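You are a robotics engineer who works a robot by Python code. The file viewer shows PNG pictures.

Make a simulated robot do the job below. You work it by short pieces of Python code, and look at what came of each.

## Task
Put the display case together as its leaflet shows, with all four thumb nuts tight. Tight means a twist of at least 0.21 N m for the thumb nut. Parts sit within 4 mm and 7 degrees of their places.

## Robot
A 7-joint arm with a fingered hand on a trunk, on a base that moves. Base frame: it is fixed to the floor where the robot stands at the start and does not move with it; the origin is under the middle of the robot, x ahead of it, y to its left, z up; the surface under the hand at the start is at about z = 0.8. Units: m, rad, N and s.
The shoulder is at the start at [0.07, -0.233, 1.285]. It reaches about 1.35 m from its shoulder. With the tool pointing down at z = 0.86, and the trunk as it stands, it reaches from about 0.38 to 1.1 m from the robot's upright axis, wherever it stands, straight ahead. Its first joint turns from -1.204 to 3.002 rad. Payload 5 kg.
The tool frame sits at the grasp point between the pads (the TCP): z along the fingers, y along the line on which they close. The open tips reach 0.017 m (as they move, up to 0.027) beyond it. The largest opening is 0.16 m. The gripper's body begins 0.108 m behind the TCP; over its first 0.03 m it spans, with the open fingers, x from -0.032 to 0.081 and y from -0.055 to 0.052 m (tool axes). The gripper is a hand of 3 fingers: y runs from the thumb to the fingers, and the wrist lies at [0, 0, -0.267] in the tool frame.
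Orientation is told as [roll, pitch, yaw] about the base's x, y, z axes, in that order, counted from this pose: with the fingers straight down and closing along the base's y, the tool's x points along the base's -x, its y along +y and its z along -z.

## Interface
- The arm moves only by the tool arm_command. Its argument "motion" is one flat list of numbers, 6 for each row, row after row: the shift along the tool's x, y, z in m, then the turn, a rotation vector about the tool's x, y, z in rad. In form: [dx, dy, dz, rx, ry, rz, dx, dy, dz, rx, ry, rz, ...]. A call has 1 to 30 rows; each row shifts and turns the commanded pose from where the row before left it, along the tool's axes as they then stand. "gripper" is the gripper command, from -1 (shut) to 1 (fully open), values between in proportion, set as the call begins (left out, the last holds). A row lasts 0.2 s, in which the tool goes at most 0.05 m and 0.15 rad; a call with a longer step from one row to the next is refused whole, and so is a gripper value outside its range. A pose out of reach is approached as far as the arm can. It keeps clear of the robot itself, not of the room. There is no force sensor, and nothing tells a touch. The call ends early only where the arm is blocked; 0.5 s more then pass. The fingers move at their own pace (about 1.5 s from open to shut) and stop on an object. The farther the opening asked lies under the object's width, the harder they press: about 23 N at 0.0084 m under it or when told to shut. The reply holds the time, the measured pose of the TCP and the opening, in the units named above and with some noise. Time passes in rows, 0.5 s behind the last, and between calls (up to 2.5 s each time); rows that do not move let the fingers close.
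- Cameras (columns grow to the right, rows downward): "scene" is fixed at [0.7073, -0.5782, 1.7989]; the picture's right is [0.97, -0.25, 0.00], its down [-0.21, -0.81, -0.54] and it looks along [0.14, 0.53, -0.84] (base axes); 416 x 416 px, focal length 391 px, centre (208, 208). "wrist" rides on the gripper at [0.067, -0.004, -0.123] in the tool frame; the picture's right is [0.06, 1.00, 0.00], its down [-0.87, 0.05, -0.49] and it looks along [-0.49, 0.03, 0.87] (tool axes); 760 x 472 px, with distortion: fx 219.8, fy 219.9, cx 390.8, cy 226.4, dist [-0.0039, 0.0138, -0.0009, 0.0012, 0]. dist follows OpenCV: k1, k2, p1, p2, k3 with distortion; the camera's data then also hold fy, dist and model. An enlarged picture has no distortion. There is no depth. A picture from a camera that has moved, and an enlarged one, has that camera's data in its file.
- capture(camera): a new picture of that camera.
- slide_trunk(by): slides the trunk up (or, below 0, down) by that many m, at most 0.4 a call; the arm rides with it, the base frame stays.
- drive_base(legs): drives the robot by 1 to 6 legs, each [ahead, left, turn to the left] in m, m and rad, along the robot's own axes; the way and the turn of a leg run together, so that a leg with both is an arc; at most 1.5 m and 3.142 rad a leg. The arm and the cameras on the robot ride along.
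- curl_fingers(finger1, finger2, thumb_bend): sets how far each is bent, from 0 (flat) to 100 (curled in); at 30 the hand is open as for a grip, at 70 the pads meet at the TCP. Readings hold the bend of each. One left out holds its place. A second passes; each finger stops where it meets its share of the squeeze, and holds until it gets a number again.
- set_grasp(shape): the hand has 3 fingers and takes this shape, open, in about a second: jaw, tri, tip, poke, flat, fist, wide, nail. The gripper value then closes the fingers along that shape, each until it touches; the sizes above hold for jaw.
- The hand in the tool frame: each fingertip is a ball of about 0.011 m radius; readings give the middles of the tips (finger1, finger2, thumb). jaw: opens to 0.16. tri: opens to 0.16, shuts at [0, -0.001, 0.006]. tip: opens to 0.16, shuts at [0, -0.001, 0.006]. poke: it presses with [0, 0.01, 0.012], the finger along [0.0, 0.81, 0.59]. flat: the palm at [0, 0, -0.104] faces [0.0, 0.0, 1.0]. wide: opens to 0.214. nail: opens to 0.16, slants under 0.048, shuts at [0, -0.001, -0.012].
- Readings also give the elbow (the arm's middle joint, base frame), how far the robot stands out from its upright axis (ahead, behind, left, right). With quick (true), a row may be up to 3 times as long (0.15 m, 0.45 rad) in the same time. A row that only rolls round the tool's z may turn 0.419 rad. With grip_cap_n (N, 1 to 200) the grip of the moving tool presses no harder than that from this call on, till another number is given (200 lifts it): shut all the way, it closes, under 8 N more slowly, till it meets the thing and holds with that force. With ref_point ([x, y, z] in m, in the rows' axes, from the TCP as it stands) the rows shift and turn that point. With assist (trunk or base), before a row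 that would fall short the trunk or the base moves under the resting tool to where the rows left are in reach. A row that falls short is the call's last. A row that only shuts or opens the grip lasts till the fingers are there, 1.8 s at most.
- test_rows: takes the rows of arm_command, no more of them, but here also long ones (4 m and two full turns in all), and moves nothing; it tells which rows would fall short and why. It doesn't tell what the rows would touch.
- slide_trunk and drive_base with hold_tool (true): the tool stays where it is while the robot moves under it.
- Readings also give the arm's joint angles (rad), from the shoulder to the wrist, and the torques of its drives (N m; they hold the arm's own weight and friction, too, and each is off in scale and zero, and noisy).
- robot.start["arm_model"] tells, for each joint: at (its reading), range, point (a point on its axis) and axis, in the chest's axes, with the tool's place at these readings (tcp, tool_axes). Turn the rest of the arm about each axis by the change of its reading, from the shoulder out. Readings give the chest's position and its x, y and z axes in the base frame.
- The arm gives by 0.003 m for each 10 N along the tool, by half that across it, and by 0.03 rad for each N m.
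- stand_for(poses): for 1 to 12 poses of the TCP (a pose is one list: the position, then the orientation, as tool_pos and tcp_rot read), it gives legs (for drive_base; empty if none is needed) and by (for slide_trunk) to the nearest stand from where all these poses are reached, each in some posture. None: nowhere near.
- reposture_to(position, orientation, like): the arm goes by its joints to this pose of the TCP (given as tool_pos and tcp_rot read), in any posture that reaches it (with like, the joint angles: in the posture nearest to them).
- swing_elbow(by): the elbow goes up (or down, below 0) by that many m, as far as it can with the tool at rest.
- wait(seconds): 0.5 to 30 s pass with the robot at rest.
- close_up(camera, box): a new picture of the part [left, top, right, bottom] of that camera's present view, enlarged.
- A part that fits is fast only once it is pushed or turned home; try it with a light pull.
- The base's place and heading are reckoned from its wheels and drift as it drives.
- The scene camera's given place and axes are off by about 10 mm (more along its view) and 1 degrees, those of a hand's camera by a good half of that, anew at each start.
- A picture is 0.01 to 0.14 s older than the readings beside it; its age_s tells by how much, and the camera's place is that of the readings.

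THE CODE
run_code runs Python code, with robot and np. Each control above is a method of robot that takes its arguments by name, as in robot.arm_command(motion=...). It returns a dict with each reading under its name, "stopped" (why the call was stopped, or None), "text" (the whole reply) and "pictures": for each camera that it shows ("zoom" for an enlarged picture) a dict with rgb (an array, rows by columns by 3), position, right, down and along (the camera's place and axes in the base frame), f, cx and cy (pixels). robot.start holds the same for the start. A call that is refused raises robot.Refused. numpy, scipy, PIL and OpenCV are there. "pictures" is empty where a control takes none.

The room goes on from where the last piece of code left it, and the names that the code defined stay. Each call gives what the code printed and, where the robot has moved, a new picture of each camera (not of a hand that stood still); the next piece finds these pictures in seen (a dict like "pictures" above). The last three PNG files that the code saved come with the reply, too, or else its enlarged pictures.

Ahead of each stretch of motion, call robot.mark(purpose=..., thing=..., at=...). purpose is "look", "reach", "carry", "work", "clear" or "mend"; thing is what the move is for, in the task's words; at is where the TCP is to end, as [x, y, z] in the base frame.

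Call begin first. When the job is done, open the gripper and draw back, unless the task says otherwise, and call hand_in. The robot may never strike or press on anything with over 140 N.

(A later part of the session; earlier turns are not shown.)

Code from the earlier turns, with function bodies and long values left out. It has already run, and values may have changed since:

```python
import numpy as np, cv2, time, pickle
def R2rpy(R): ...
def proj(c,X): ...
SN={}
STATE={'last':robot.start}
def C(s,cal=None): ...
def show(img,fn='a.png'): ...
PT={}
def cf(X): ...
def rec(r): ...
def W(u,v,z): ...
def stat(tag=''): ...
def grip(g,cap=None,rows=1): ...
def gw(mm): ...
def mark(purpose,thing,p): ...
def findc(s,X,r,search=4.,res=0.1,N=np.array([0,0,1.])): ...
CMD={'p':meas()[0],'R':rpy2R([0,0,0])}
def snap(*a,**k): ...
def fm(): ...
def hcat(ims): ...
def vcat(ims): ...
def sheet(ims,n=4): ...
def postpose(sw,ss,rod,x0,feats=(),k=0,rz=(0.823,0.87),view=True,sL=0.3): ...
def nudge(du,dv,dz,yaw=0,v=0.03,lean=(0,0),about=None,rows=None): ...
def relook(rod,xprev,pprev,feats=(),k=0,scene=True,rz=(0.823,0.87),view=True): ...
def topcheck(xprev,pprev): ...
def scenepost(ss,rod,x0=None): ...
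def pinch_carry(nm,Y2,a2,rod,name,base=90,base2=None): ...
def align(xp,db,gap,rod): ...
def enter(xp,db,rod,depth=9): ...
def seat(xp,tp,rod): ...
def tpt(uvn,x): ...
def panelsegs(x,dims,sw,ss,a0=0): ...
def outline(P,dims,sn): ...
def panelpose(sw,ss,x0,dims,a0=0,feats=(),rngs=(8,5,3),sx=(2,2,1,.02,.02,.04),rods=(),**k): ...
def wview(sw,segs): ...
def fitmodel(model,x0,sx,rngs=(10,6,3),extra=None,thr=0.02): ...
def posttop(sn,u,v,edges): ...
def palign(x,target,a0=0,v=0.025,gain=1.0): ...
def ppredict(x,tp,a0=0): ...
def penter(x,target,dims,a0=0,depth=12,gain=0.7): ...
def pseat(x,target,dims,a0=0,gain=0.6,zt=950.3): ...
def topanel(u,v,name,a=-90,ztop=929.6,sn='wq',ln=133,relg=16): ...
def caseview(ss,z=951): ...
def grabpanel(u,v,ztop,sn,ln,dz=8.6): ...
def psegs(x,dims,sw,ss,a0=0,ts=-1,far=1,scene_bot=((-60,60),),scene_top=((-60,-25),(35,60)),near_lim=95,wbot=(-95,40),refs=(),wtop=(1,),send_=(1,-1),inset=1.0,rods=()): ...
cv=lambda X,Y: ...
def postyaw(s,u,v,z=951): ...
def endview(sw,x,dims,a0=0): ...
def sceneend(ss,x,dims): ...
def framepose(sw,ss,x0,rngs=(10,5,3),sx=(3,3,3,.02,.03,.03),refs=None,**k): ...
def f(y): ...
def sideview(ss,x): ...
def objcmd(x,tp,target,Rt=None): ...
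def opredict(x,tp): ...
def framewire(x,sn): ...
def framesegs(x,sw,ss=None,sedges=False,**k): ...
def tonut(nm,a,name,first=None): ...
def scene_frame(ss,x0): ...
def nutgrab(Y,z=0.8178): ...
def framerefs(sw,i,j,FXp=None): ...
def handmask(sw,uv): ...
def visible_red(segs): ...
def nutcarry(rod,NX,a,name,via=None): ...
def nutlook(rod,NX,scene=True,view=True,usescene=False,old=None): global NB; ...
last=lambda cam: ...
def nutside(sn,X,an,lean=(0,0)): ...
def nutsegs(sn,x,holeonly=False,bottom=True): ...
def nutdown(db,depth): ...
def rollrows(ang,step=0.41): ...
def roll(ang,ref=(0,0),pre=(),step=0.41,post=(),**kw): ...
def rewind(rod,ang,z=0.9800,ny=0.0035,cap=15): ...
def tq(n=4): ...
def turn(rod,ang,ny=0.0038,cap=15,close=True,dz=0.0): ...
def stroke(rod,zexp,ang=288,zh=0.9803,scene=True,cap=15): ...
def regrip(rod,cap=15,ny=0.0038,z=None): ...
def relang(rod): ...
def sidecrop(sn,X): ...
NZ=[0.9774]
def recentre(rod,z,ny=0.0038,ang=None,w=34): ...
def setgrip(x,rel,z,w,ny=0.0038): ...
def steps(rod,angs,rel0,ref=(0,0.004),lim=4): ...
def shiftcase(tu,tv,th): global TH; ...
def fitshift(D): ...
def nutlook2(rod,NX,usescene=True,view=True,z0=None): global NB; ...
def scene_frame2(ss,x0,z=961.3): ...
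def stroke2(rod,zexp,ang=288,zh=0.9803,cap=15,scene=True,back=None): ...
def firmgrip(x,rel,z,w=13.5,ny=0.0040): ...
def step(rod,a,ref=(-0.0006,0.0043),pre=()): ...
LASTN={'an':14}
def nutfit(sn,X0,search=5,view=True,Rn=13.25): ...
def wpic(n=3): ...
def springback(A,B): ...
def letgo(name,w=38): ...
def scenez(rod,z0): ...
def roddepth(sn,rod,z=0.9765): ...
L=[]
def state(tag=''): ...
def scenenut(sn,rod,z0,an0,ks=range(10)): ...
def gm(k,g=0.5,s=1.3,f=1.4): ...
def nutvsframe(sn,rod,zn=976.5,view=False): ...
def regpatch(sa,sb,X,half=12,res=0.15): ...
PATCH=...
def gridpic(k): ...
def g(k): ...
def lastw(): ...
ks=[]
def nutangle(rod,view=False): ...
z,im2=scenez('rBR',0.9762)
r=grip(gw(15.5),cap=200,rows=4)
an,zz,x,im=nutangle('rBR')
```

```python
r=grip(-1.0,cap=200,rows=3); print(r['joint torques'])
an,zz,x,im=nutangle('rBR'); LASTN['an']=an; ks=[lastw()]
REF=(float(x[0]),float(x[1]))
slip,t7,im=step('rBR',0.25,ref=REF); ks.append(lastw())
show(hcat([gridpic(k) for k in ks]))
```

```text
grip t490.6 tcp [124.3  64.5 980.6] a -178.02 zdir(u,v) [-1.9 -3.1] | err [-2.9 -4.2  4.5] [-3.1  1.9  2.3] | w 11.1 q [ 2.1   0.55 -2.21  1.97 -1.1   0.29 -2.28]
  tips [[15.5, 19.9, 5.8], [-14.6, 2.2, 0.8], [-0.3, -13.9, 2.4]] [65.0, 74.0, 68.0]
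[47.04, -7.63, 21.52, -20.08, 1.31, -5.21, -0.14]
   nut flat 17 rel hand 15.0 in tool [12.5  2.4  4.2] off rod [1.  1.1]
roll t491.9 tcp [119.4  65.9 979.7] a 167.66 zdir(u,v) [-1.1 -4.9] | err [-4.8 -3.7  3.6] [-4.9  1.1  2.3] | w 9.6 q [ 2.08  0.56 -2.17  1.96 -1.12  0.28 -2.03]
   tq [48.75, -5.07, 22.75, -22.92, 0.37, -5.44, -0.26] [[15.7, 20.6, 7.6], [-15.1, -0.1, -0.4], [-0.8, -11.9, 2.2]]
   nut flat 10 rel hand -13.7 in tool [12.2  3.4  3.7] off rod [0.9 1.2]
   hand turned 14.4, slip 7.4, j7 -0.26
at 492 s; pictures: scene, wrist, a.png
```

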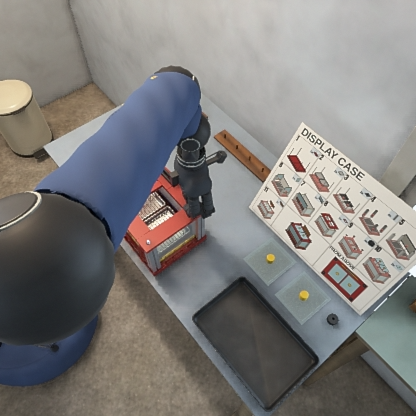

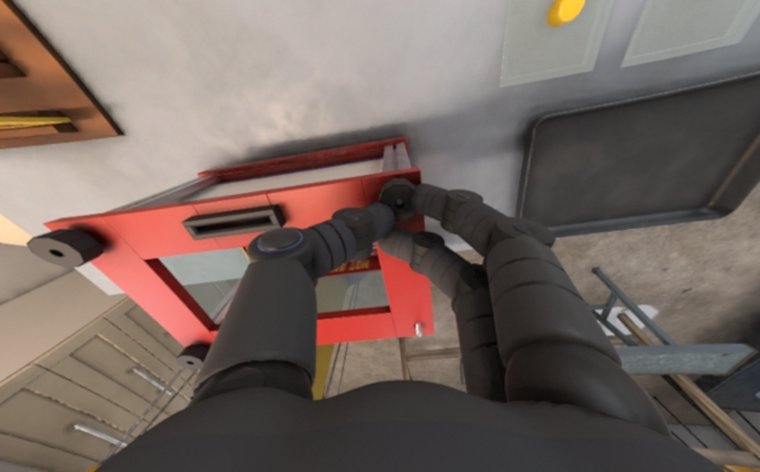

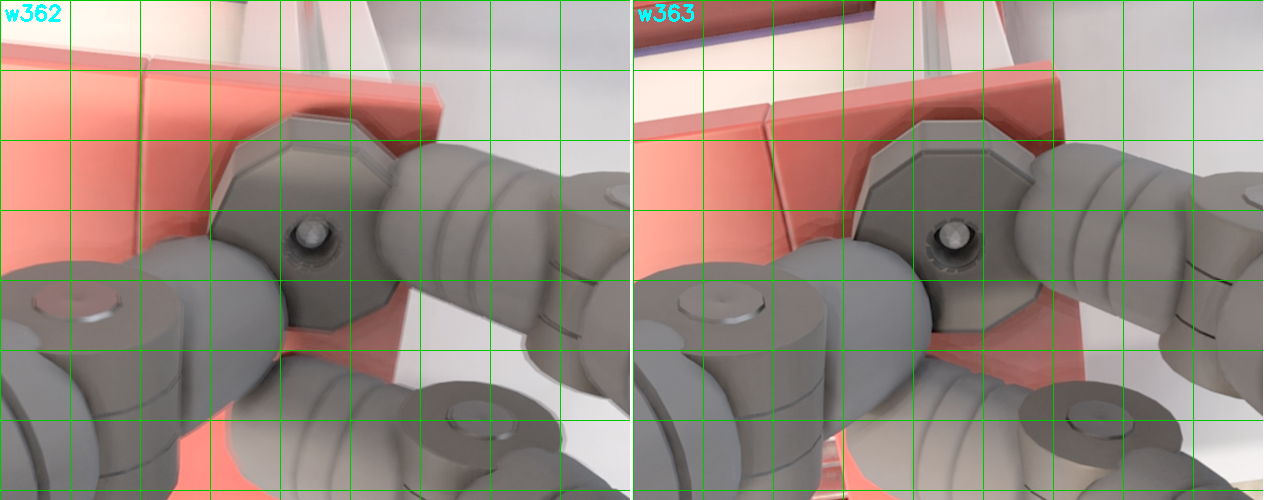

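```python
mark('mend','third thumb nut',CMD['p'])
r=roll(np.radians(13.5),(0.008,0.0014),pre=[(0,)*6]*3,post=[(0.0078,-0.003,0,0,0,0)],gripper=gw(40),grip_cap_n=200)
an,zz,x,im=nutangle('rBR'); k=lastw()
snap('sN5','scene',(80,140,218,278))
for nm in ['FR rod top','base FR','base BR','frame FR corner','bar front']:
    u,v,z,h=PATCH[nm]; d,q=regpatch('sN4','sN5',W(u,v,z),h); print(nm,np.round(d,2),'%.2f'%q)
show(gridpic(k))
```

```text
roll t494.5 tcp [121.   78.7 979.7] a 154.01 zdir(u,v) [-3.1 -6.3] | err [-2.2 -0.2  3.6] [-6.3  3.1 -0.3] | w 40.8 q [ 2.07  0.55 -2.16  1.94 -1.13  0.29 -1.8 ]
   tq [46.63, -4.18, 21.51, -11.48, -0.4, -0.92, -0.32] [[14.7, 31.3, 6.4], [-15.0, 30.4, 6.3], [0.3, -31.2, 3.8]]
   nut flat 5 rel hand -5.0 in tool [0.4 5.  3.5] off rod [-0.1  1.3]
FR rod top [1.04 1.31] 0.98
base FR [1.22 1.47] 1.00
base BR [-0.07  1.31] 0.92
frame FR corner [1.45 0.79] 0.97
bar front [3.9 1.5] 0.02
at 495 s; pictures: scene, wrist, a.png
```

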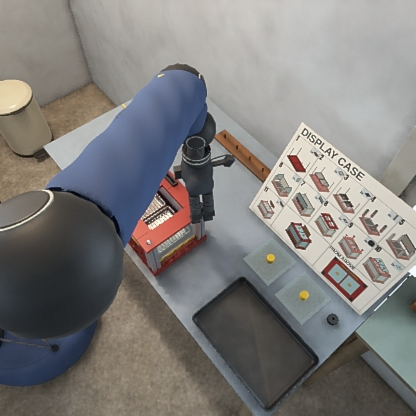

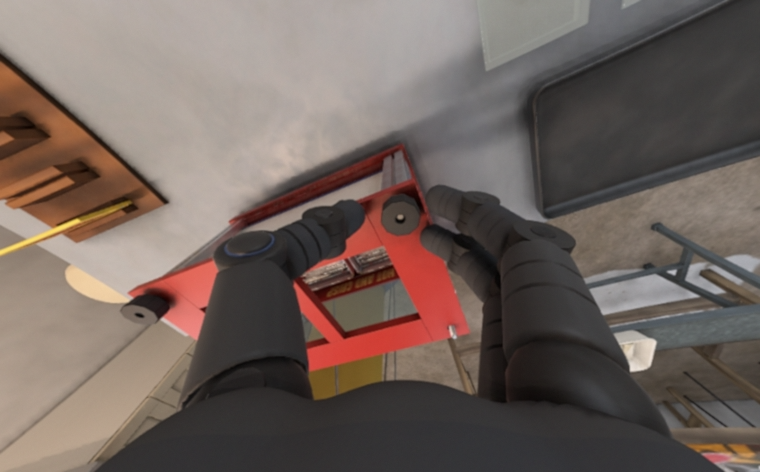

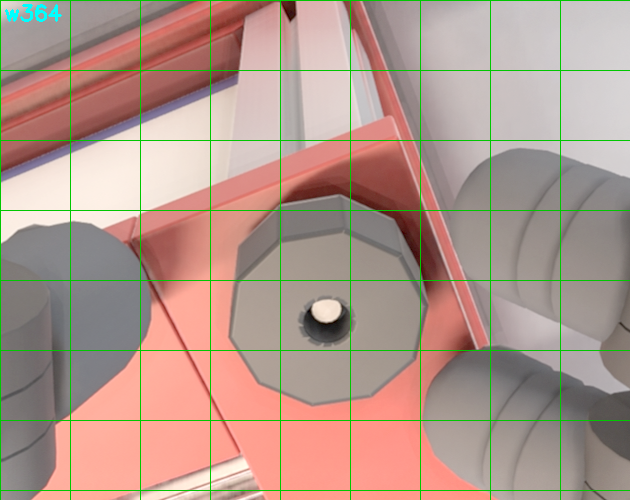

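```python
def recase(sa,sb,names=('FR rod top','base FR','base BR')):
    A_=[];b_=[]
    for nm in names:
        u,v,z,h=PATCH[nm]; d,q=regpatch(sa,sb,W(u,v,z),h)
        if q>0.85: A_+=[[1,0,-v],[0,1,u]]; b_+=list(d)
    x=np.linalg.lstsq(np.array(A_,float),np.array(b_),rcond=None)[0]; print('case shift',np.round(x,4),np.round(np.array(A_)@x-b_,2)); shiftcase(*x); return x
recase('sN4','sN5'); print(findc('sN5',PT['rFR'],2.25,4)[3])
mark('work','third thumb nut',CMD['p'])
r=grip(-1.0,cap=200,rows=5); print(r['joint torques'])
an,zz,x,im=nutangle('rBR'); LASTN['an']=an; ks=[lastw()]
show(hcat([gridpic(k) for k in ks]))
```

```text
case shift [0.5653 0.4433 0.0066] [ 0.03 -0.03 -0.03 -0.06  0.    0.1 ]
(np.float64(0.18372423052787745), np.float64(-0.062319097667932866))
grip t496.0 tcp [118.1  76.  980.6] a 153.92 zdir(u,v) [-4.5 -2.3] | err [-5.1 -1.6  4.5] [-2.3  4.5  4.7] | w 8.1 q [ 2.07  0.55 -2.16  1.94 -1.13  0.28 -1.8 ]
  tips [[15.2, 21.3, 5.4], [-14.9, 15.0, 7.1], [0.3, -15.0, 6.2]] [65.0, 67.0, 69.0]
[46.72, -4.82, 18.01, -12.73, -1.39, -1.66, -0.19]
   nut flat 2 rel hand -7.9 in tool [1.5 6.2 4.4] off rod [-0.4 -0.5]
at 496 s; pictures: scene, wrist, a.png
```

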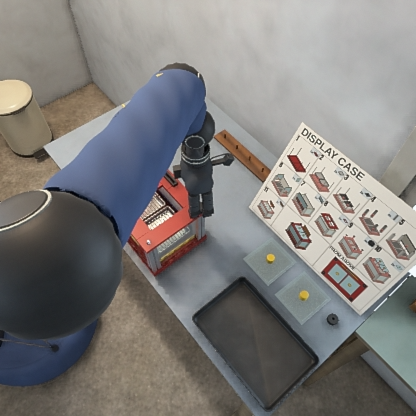

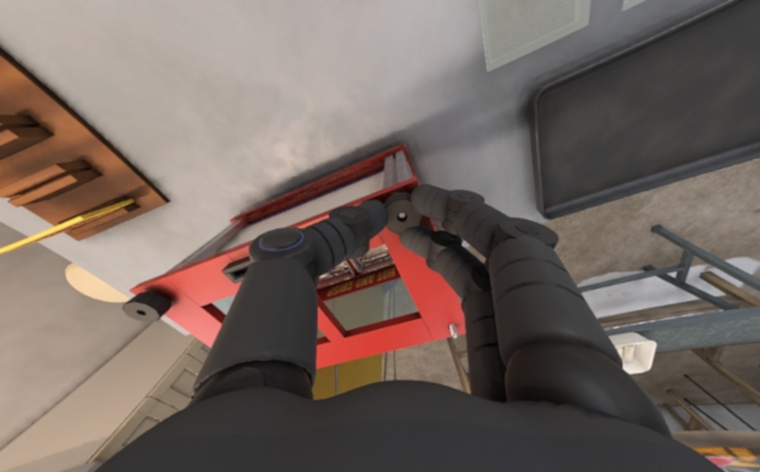

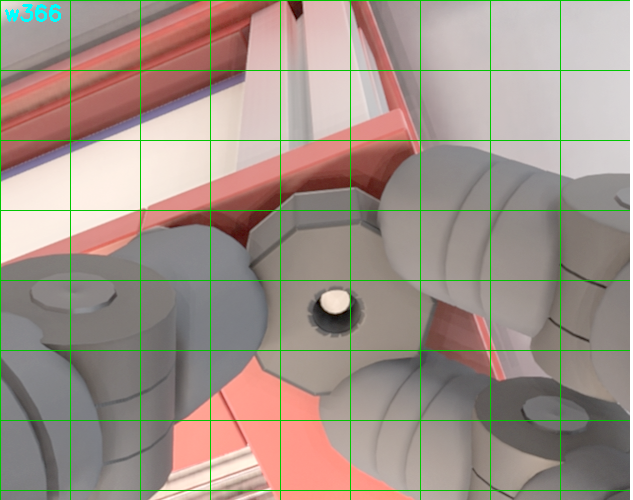

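```python
ks=[]
slip,t7,im=step('rBR',0.25,ref=(0.0004,0.005)); ks.append(lastw())
slip,t7,im=step('rBR',0.25,ref=(0.0004,0.005)); ks.append(lastw())
show(hcat([gridpic(k) for k in ks]))
```

```text
roll t496.9 tcp [117.8  77.7 980.3] a 139.53 zdir(u,v) [-3.2 -3.8] | err [-6.  -1.   4.2] [-3.8  3.3  3.7] | w 6.5 q [ 2.05  0.56 -2.13  1.94 -1.16  0.27 -1.56]
   tq [49.92, -1.68, 17.61, -16.81, -3.09, -2.99, -0.45] [[15.3, 19.7, 6.5], [-14.2, -2.1, -0.1], [-0.4, -10.8, 4.1]]
   nut flat -12 rel hand -7.6 in tool [3.6 7.8 3.6] off rod [ 0.4 -0.6]
   hand turned 14.3, slip 0.3, j7 -0.45
roll t497.7 tcp [118.9  77.7 979.7] a 125.78 zdir(u,v) [-7.2 -0.3] | err [-5.8 -1.9  3.6] [-0.2  7.2 13.7] | w 6.5 q [ 2.04  0.56 -2.11  1.93 -1.17  0.27 -1.32]
   tq [48.98, -1.47, 14.6, -17.01, -3.65, -3.7, -0.09] [[15.3, 19.7, 6.5], [-14.7, -1.0, 0.0], [0.1, -11.8, 3.8]]
   nut flat 15 rel hand -2.7 in tool [4.  7.4 3.5] off rod [ 1.1 -0.8]
   hand turned 13.9, slip 4.9, j7 -0.09
at 498 s; pictures: scene, wrist, a.png
```

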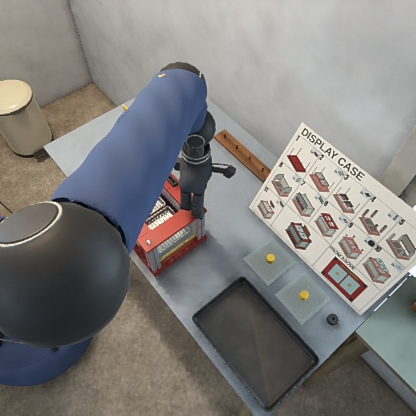

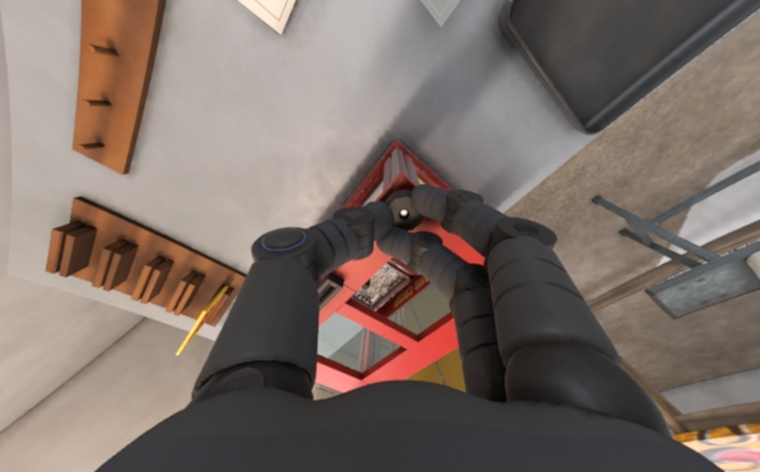

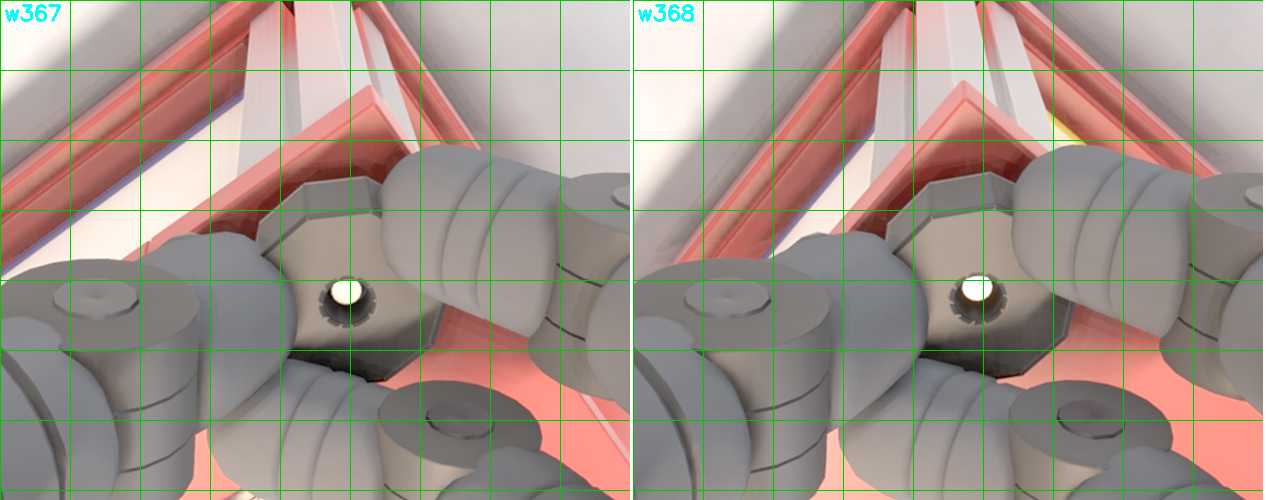

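```python
ims=[]
allk=[(k,r_) for k,r_ in L]
for k,rod in allk:
    s=SN[k]; im=cv2.resize(g(k)[90:470,130:520],None,fx=0.55,fy=0.55,interpolation=cv2.INTER_AREA)
    # skip open-hand pictures
    dark=SN[k]['img'][255:285,195:215].mean()
    cv2.putText(im,'%s %s z%.1f a%.0f'%(k,rod[1:],s['tcp'][2]*1e3,(np.degrees(s['rpy'][2]-TH)+180)%360-180),(2,14),0,0.45,(0,255,255),1,cv2.LINE_AA); ims.append(im)
show(sheet(ims[:32],8)); show(sheet(ims[32:],8),'b.png')
```

```text
at 498 s; pictures: a.png, b.png
```

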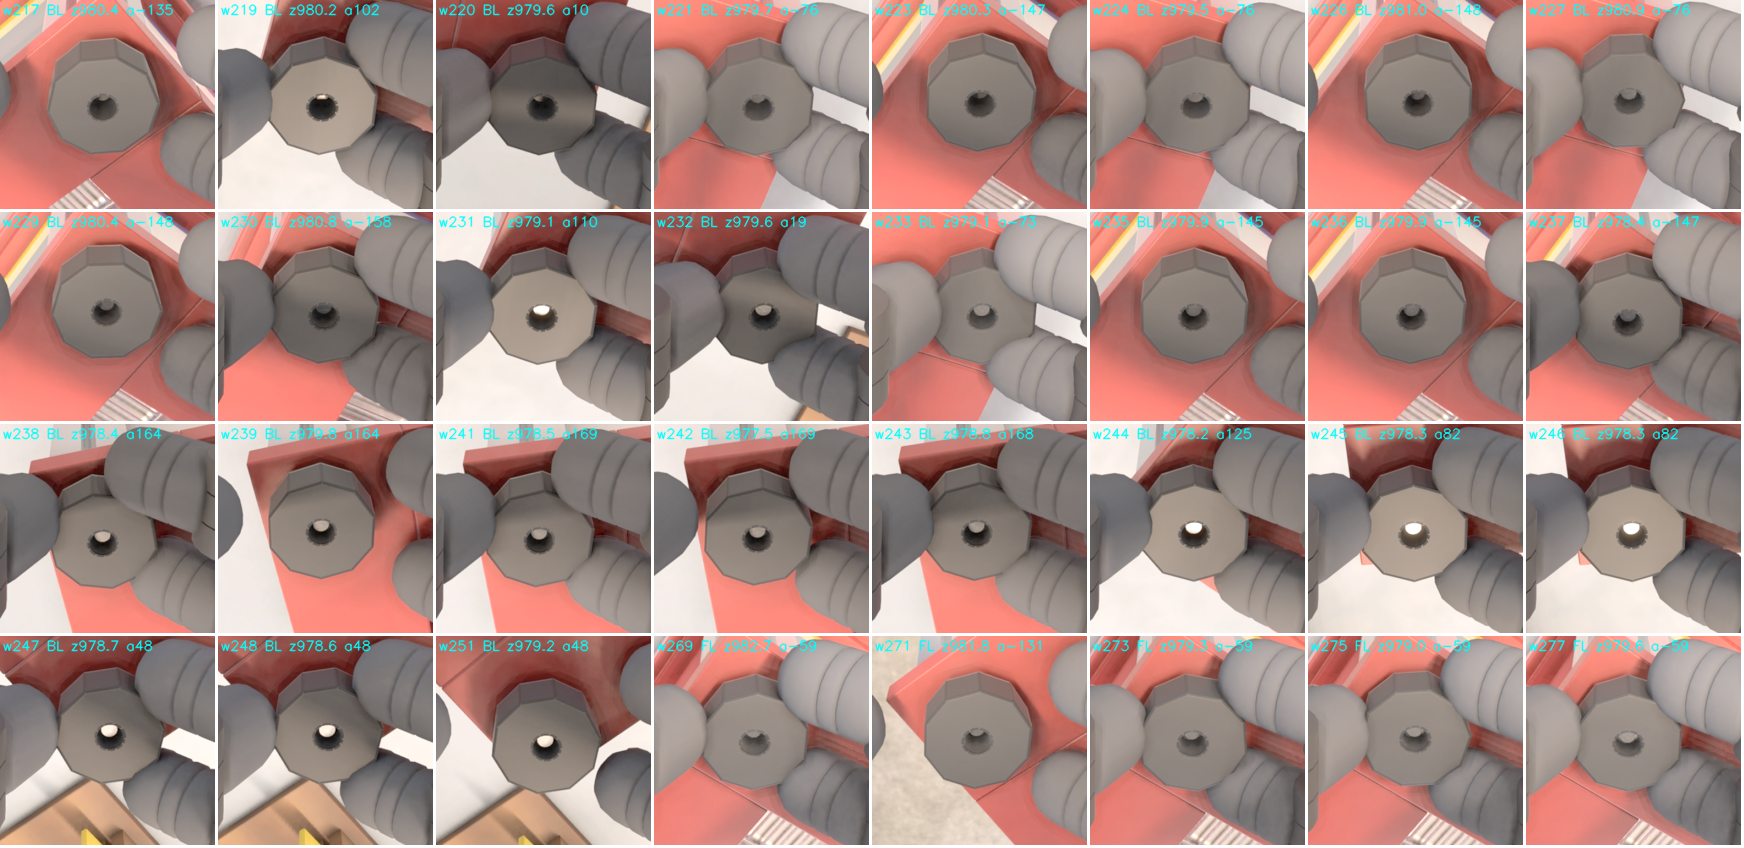

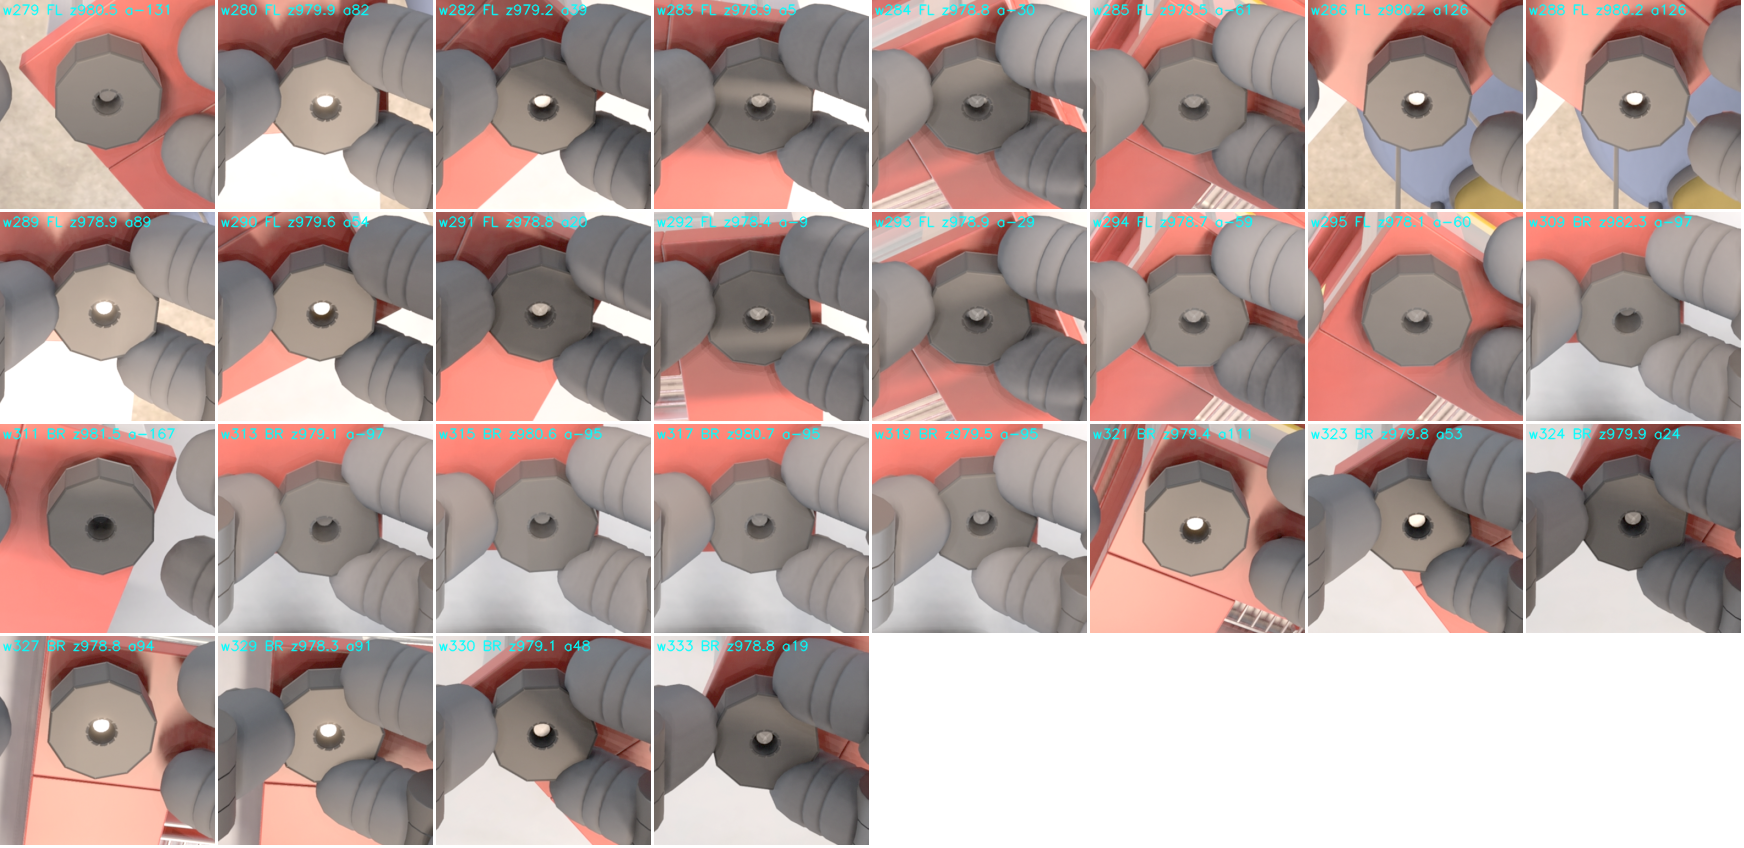

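```python
def tipview(rod):
    X=np.r_[PT[rod][:2],0.9765]; uv=proj(C('s0'),X)/6; snap('sg1','scene',(uv[0]-34,uv[1]-40,uv[0]+35,uv[1]+29))
    im=SN['sg1']['img']; big=cv2.resize(np.uint8(255*np.clip(im/255.*1.2,0,1)**0.55),None,fx=2.2,fy=2.2,interpolation=cv2.INTER_CUBIC)
    r=STATE['last']; p,R=fm(); c=C('sg1')
    for t in r['fingertips']:
        P=p+R@np.array(t); q=proj(c,P)*2.2; rad=0.011*SN['sg1']['f']/np.linalg.norm(P-c['pos'])*2.2
        cv2.ellipse(big,(int(q[0]),int(q[1])),(int(rad),int(rad)),0,0,360,(0,255,255),1,cv2.LINE_AA)
    snap('wg1','wrist',(355,175,445,255),S=6); w=cv2.resize(np.uint8(255*np.clip(SN['wg1']['img']/255.*1.2,0,1)**0.55),None,fx=1.8,fy=1.8,interpolation=cv2.INTER_CUBIC); cw=C('wg1')
    for t in r['fingertips']:
        P=p+R@np.array(t); q=proj(cw,P)*1.8; rad=0.011*SN['wg1']['f']/np.linalg.norm(P-cw['pos'])*1.8
        cv2.circle(w,(int(q[0]),int(q[1])),int(rad),(0,255,255),1,cv2.LINE_AA)
    show(hcat([big,w]))
tipview('rBR')
```

```text
at 498 s; pictures: a.png
```

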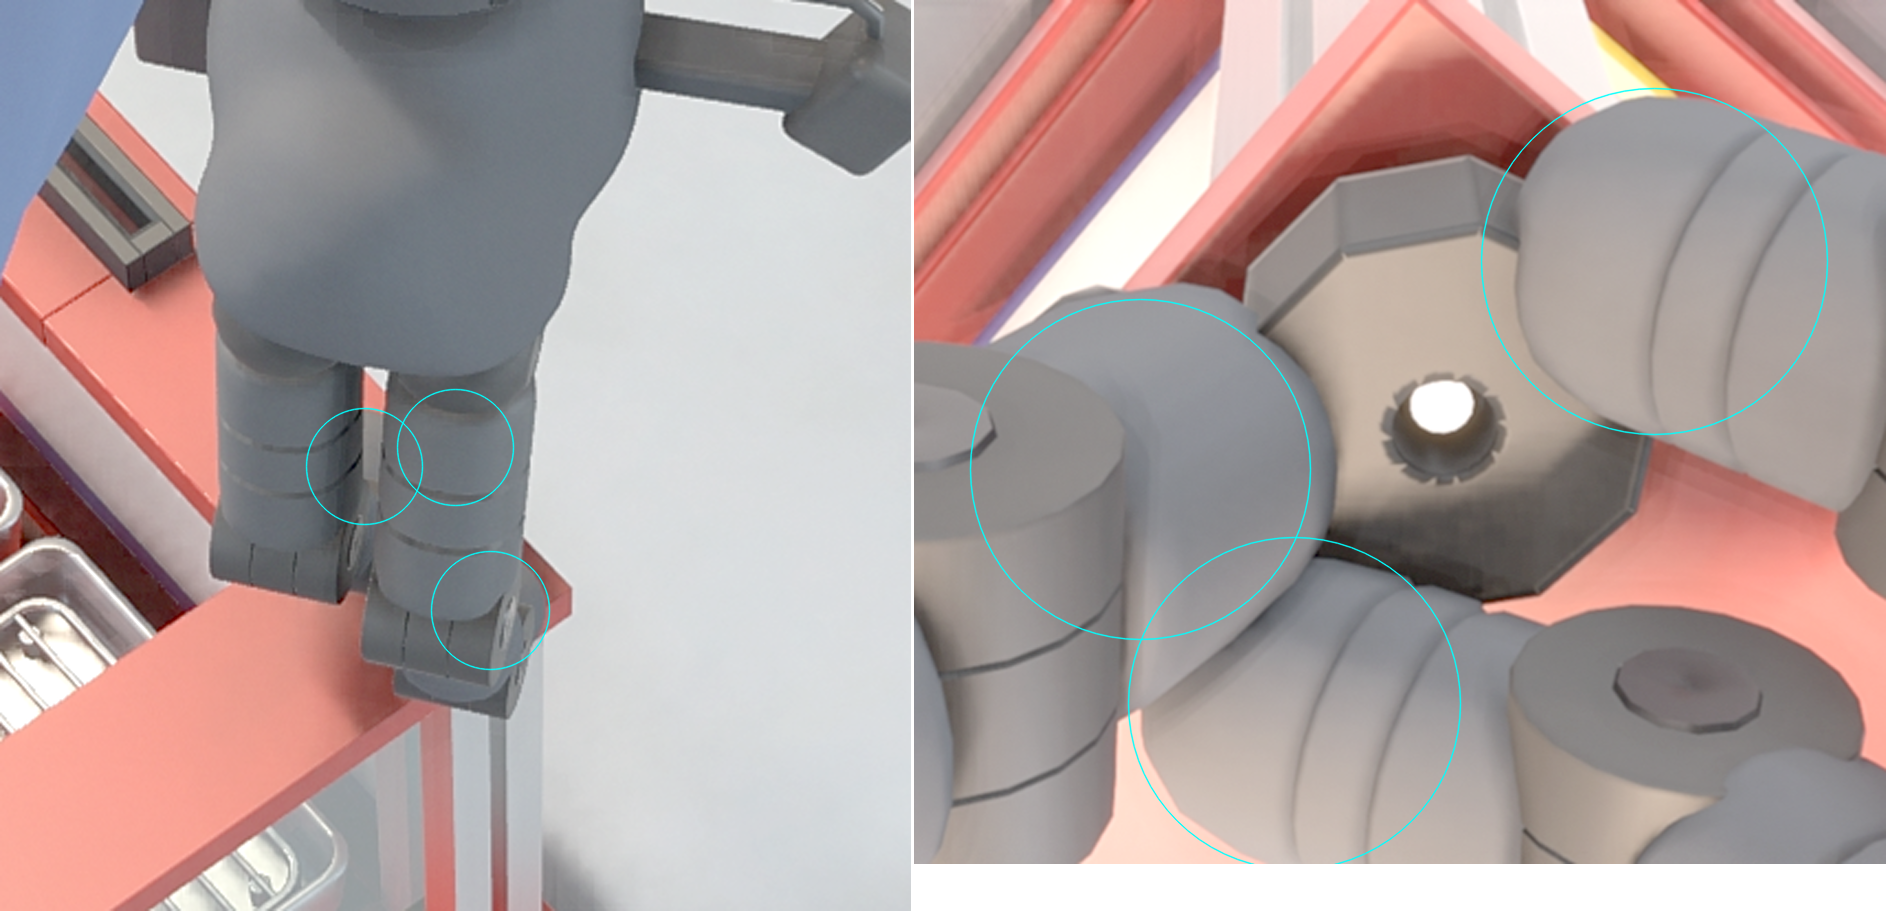

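```python
A0=wpic(); mark('mend','third thumb nut',CMD['p'])
r=rec(robot.arm_command(motion=[0.]*12,gripper=gw(30),grip_cap_n=200)); stat('open'); print(r['joint torques'],r['fingertips']); springback(A0,wpic())
an,zz,x,im=nutangle('rBR'); k=lastw(); print('depth',roddepth(k,'rBR')[0]); show(gridpic(k))
```

```text
open t499.3 tcp [123.   78.6 978.7] a 124.98 zdir(u,v) [ 0.1 -3.6] | err [-1.7 -1.1  2.6] [-3.6 -0.1 -0.3] | w 31.2 q [ 2.04  0.56 -2.11  1.93 -1.18  0.26 -1.31]
[47.25, -7.15, 24.41, -9.76, 0.16, -0.21, -0.28] [[0.015, 0.0261, 0.0068], [-0.0144, 0.0273, 0.0058], [0.0001, -0.0266, 0.0049]]
   hand turned (mrad, u v z) [ -0.8  -4.  -17.7] shift [ 5.4 -0.8 -0.8] n 128 med res 0.27 => twist 0.59 N m
   nut flat 5 rel hand -11.9 in tool [0.1 4.8 2.7] off rod [ 0.7 -0.1]
depth 4.124999999999993
at 499 s; pictures: scene, wrist, a.png
```

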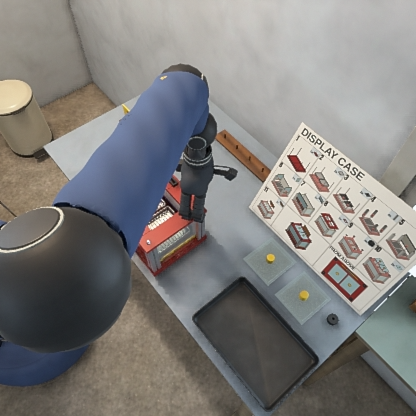

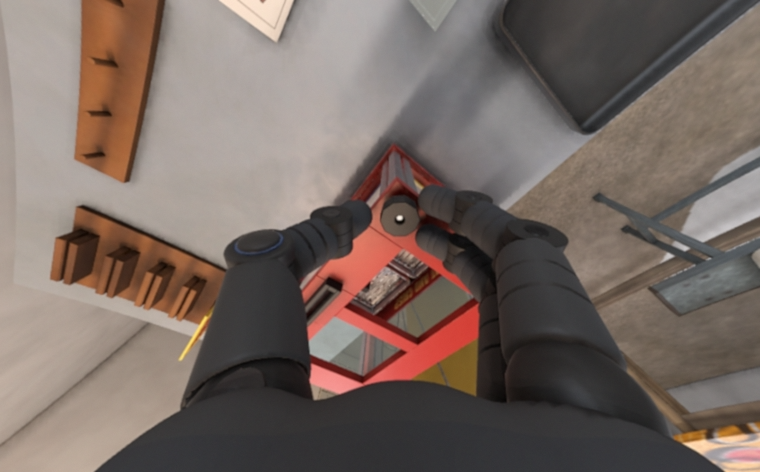

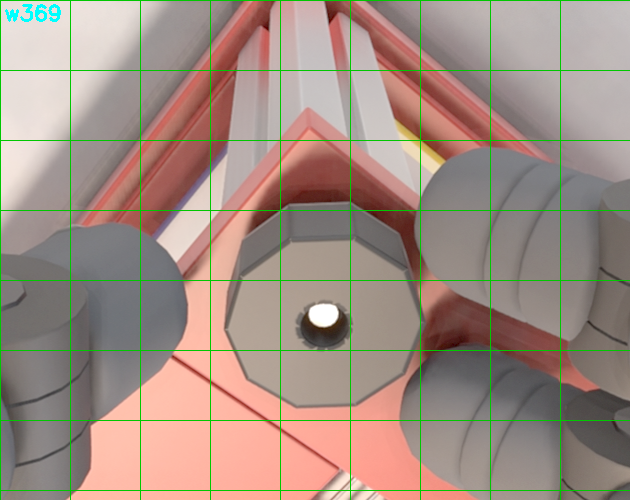

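```python
mark('work','third thumb nut',CMD['p'])
r=rec(robot.curl_fingers(finger1=68.2,finger2=68.2,thumb_bend=68.5)); stat('curl'); print(r['bend'],r['fingertips'],r['joint torques'])
an,zz,x,im=nutangle('rBR'); LASTN['an']=an; ks=[lastw()]
slip,t7,im=step('rBR',0.35,ref=(0.0,0.0048)); ks.append(lastw())
show(hcat([gridpic(k) for k in ks]))
```

```text
curl t500.6 tcp [120.7  79.  980.4] a 125.27 zdir(u,v) [-2.   1.1] | err [-3.9 -0.7  4.3] [1.1 2.  4.7] | w 23.8 q [ 2.04  0.56 -2.11  1.93 -1.17  0.26 -1.32]
[66.0, 69.0, 67.0] [[0.0151, 0.0177, 0.0068], [-0.0151, 0.0145, 0.0065], [-0.0003, -0.0182, 0.0049]] [44.33, -4.21, 22.04, -10.74, -0.57, -0.57, -0.26]
   nut flat 4 rel hand -13.3 in tool [1.3 5.2 4.4] off rod [ 0.5 -0.4]
roll t501.6 tcp [124.8  79.4 979.2] a 104.76 zdir(u,v) [-0.9 -4.4] | err [-1.4 -1.   3.1] [-4.4  0.9 -3.3] | w 22.5 q [ 2.02  0.57 -2.09  1.92 -1.2   0.26 -0.97]
   tq [45.94, -6.38, 23.7, -8.84, 0.0, 0.76, -0.21] [[14.4, 15.1, 6.8], [-14.9, 15.8, 7.6], [-0.9, -18.8, 6.0]]
   nut flat 5 rel hand 8.3 in tool [-0.2  5.1  3.4] off rod [ 0.7 -1. ]
   hand turned 20.5, slip 21.5, j7 -0.21
at 502 s; pictures: scene, wrist, a.png
```

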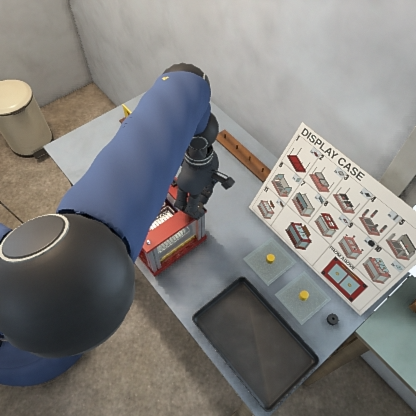

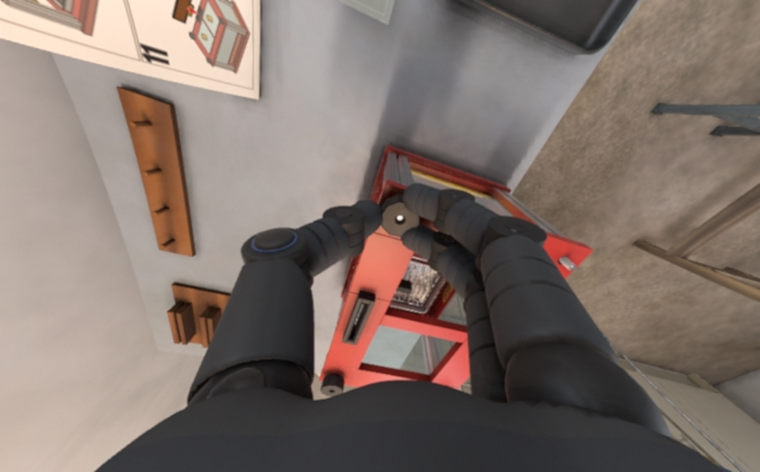

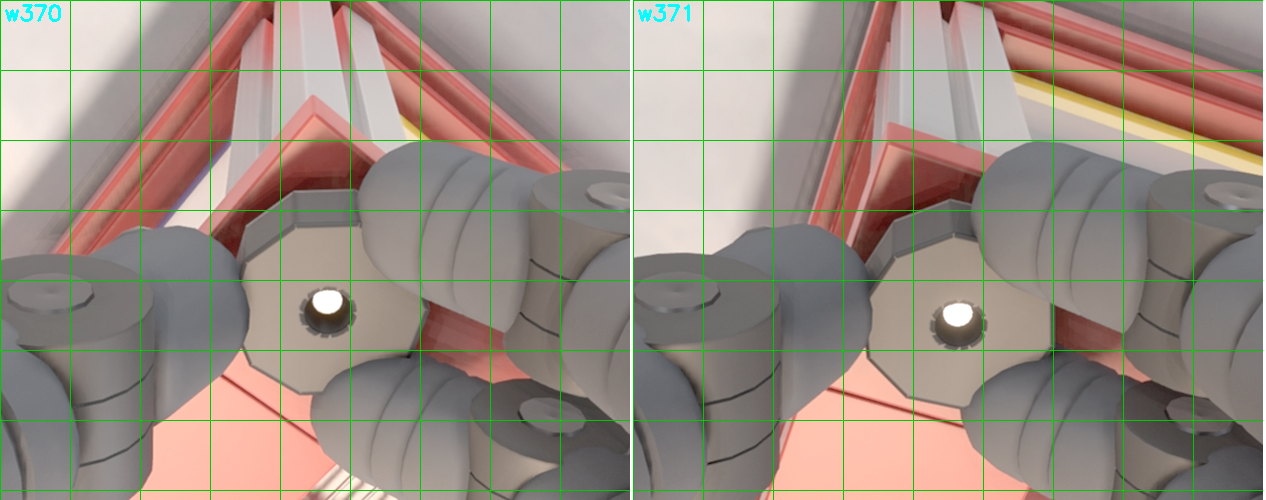

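```python
mark('mend','third thumb nut',CMD['p'])
r=roll(-np.radians(39),(-0.0002,0.005),pre=[(0,)*6]*2,post=[(0.0073,0.0038,0.0003,0,0,0)],gripper=gw(38),grip_cap_n=200)
def nutangle(rod,view=False):
    sw='w%d'%(len(SN)+100); snap(sw,'wrist',(335,168,461,268),S=5); p,R=fm()
    Y,an,ap,im=nutfit(sw,np.r_[PT[rod][:2],NZ[0]],4,Rn=13.25)
    ah=np.degrees(R2rpy(R)[2]-TH); x=R.T@(Y-p)
    print('   nut flat %.0f'%an,'rel hand %.1f'%((an-ah+18)%36-18),'in tool',np.round(x*1e3,1),'off rod',np.round((cf(Y)-cf(PT[rod]))[:2]*1e3,1)); return an,Y[2],x,im
NZ[0]=0.9765
an,zz,x,im=nutangle('rBR'); show(gridpic(lastw()))
```

```text
roll t504.3 tcp [128.1  81.3 979.6] a 144.06 zdir(u,v) [ 1.8 -2.6] | err [-2.6 -0.9  3.8] [-2.6 -1.8  2. ] | w 38.2 q [ 2.05  0.55 -2.14  1.92 -1.15  0.28 -1.65]
   tq [46.08, -6.39, 24.27, -12.42, 0.04, -0.51, -0.32] [[15.0, 30.1, 6.2], [-15.3, 29.9, 6.1], [0.1, -30.2, 5.4]]
   nut flat 4 rel hand 3.9 in tool [-6.2  1.7  3.1] off rod [ 0.8 -0.1]
at 504 s; pictures: scene, wrist, a.png
```

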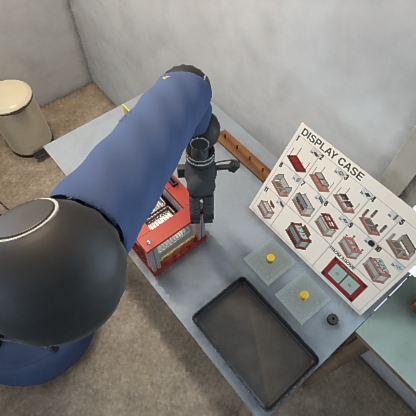

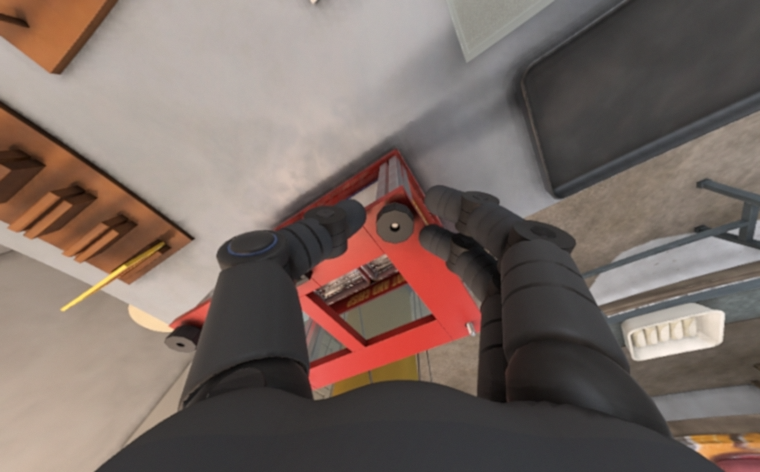

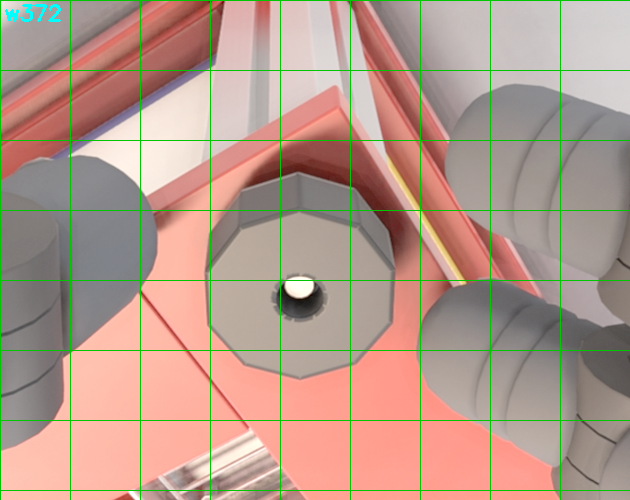

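```python
mark('work','third thumb nut',CMD['p'])
r=roll(0.0001,(0,0),pre=[(0.0003,0,0.0005,0,0,0)],post=[(0,)*6]*3,gripper=gw(16),grip_cap_n=200)
an,zz,x,im=nutangle('rBR'); LASTN['an']=an; show(gridpic(lastw()))
```

```text
roll t506.2 tcp [126.2  80.7 980.2] a 143.72 zdir(u,v) [-3.  1.] | err [-4.7 -1.8  4.9] [ 1.   3.  -3.9] | w 18.1 q [ 2.05  0.56 -2.14  1.92 -1.15  0.28 -1.65]
   tq [45.54, -5.06, 18.81, -14.16, -0.84, -2.04, -0.61] [[15.0, 14.6, 5.1], [-14.5, 19.5, 5.3], [0.1, -20.3, 3.7]]
   nut flat -12 rel hand -11.7 in tool [-5.9  3.3  3.2] off rod [ 0.4 -0.6]
at 506 s; pictures: scene, wrist, a.png
```

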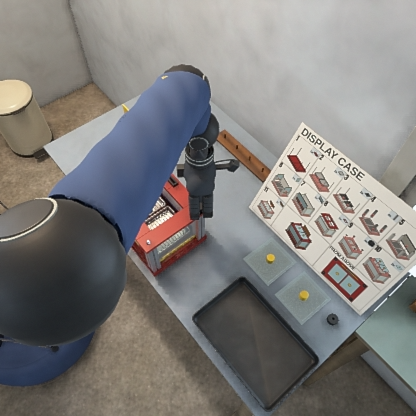

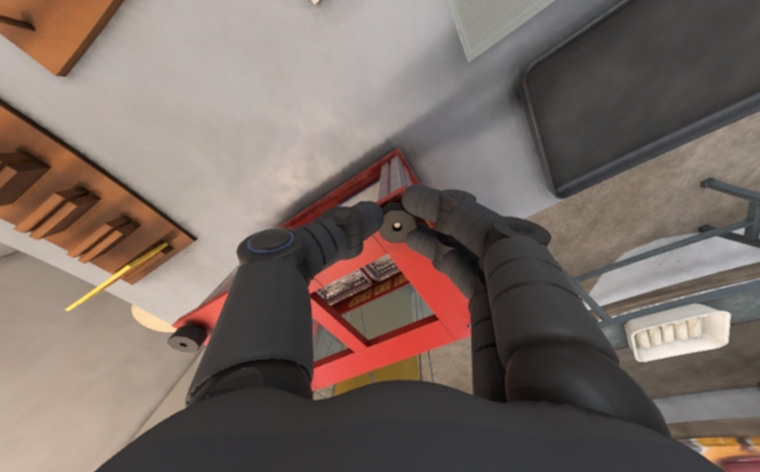

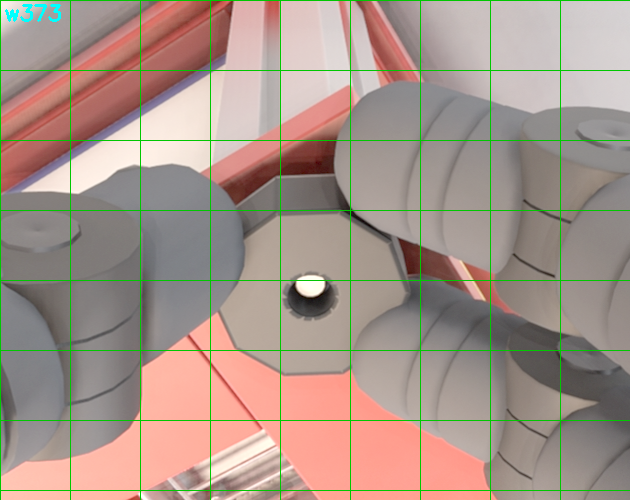

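```python
REF=(-0.006,0.002); ks=[]
slip,t7,im=step('rBR',0.3,ref=REF); ks.append(lastw())
if slip<10:
    slip,t7,im=step('rBR',0.3,ref=REF); ks.append(lastw())
show(hcat([gridpic(k) for k in ks]))
```

```text
roll t507.1 tcp [129.   81.7 978.8] a 126.36 zdir(u,v) [-3.4  1.2] | err [-3.6  0.   3.5] [ 1.2  3.4 -6.9] | w 16.9 q [ 2.04  0.57 -2.12  1.92 -1.17  0.27 -1.36]
   tq [43.95, -5.61, 18.35, -10.32, -1.02, -1.0, -0.76] [[15.4, 17.2, 5.7], [-14.5, 19.5, 5.3], [0.3, -18.8, 5.7]]
   nut flat 9 rel hand -9.4 in tool [-5.8  2.8  2.7] off rod [1.1 0. ]
   hand turned 17.3, slip 2.3, j7 -0.76
roll t507.9 tcp [130.9  79.7 978.8] a 109.40 zdir(u,v) [-1.6  1.6] | err [-3.  -0.6  3.5] [ 1.6  1.6 -2.9] | w 16.1 q [ 2.02  0.58 -2.09  1.92 -1.2   0.26 -1.07]
   tq [45.2, -5.24, 21.94, -11.88, -0.55, -1.39, -0.42] [[14.6, 18.0, 5.6], [-14.7, 20.2, 6.5], [0.6, -19.7, 4.9]]
   nut flat -3 rel hand -4.4 in tool [-6.2  2.9  2.8] off rod [ 1.  -0.3]
   hand turned 17.0, slip 5.0, j7 -0.42
at 508 s; pictures: scene, wrist, a.png
```

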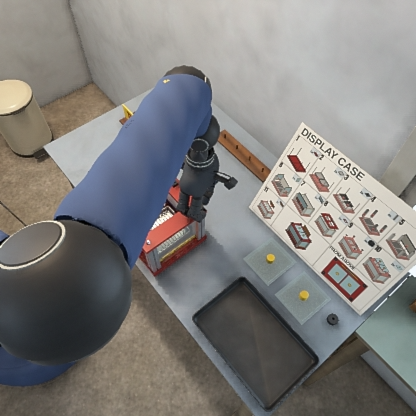

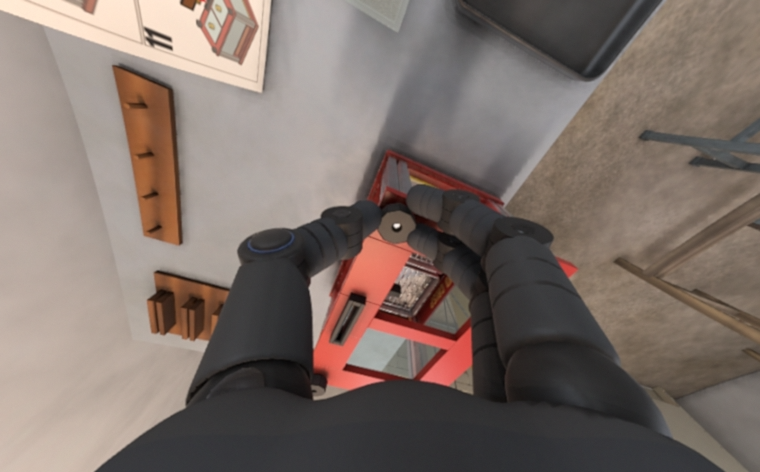

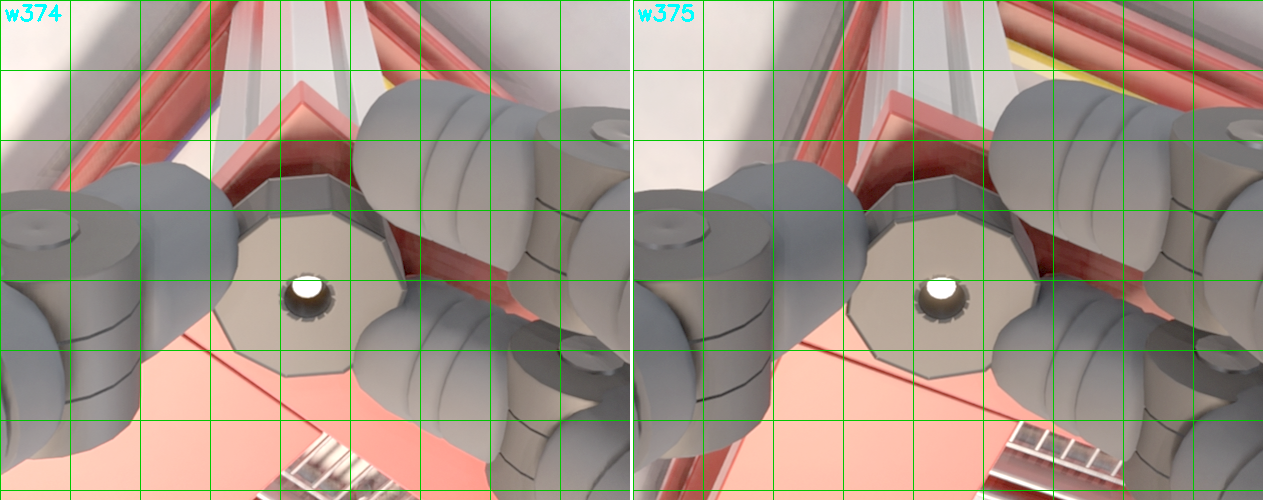

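```python
ks=[]
an0=LASTN['an']
r=roll(0.35,REF,pre=[(0,)*6],gripper=gw(10.5)); an,zz,x,im=nutangle('rBR'); LASTN['an']=an; ks.append(lastw()); print('nut turned',(an0-an)%36)
show(hcat([gridpic(k) for k in ks]))
```

```text
roll t509.4 tcp [132.8  76.5 980. ] a 89.34 zdir(u,v) [1. 2.] | err [-2.2 -1.9  4.7] [ 2.  -1.  -2.9] | w 13.0 q [ 2.    0.6  -2.06  1.92 -1.23  0.24 -0.72]
   tq [42.97, -7.38, 20.03, -8.37, -0.54, 0.26, -0.43] [[14.9, 10.0, 3.8], [-15.2, 18.7, 5.8], [0.3, -15.6, 4.0]]
   nut flat 0 rel hand -17.4 in tool [-7.7  2.9  2.9] off rod [ 0.4 -0.8]
nut turned 33.0
at 509 s; pictures: scene, wrist, a.png
```

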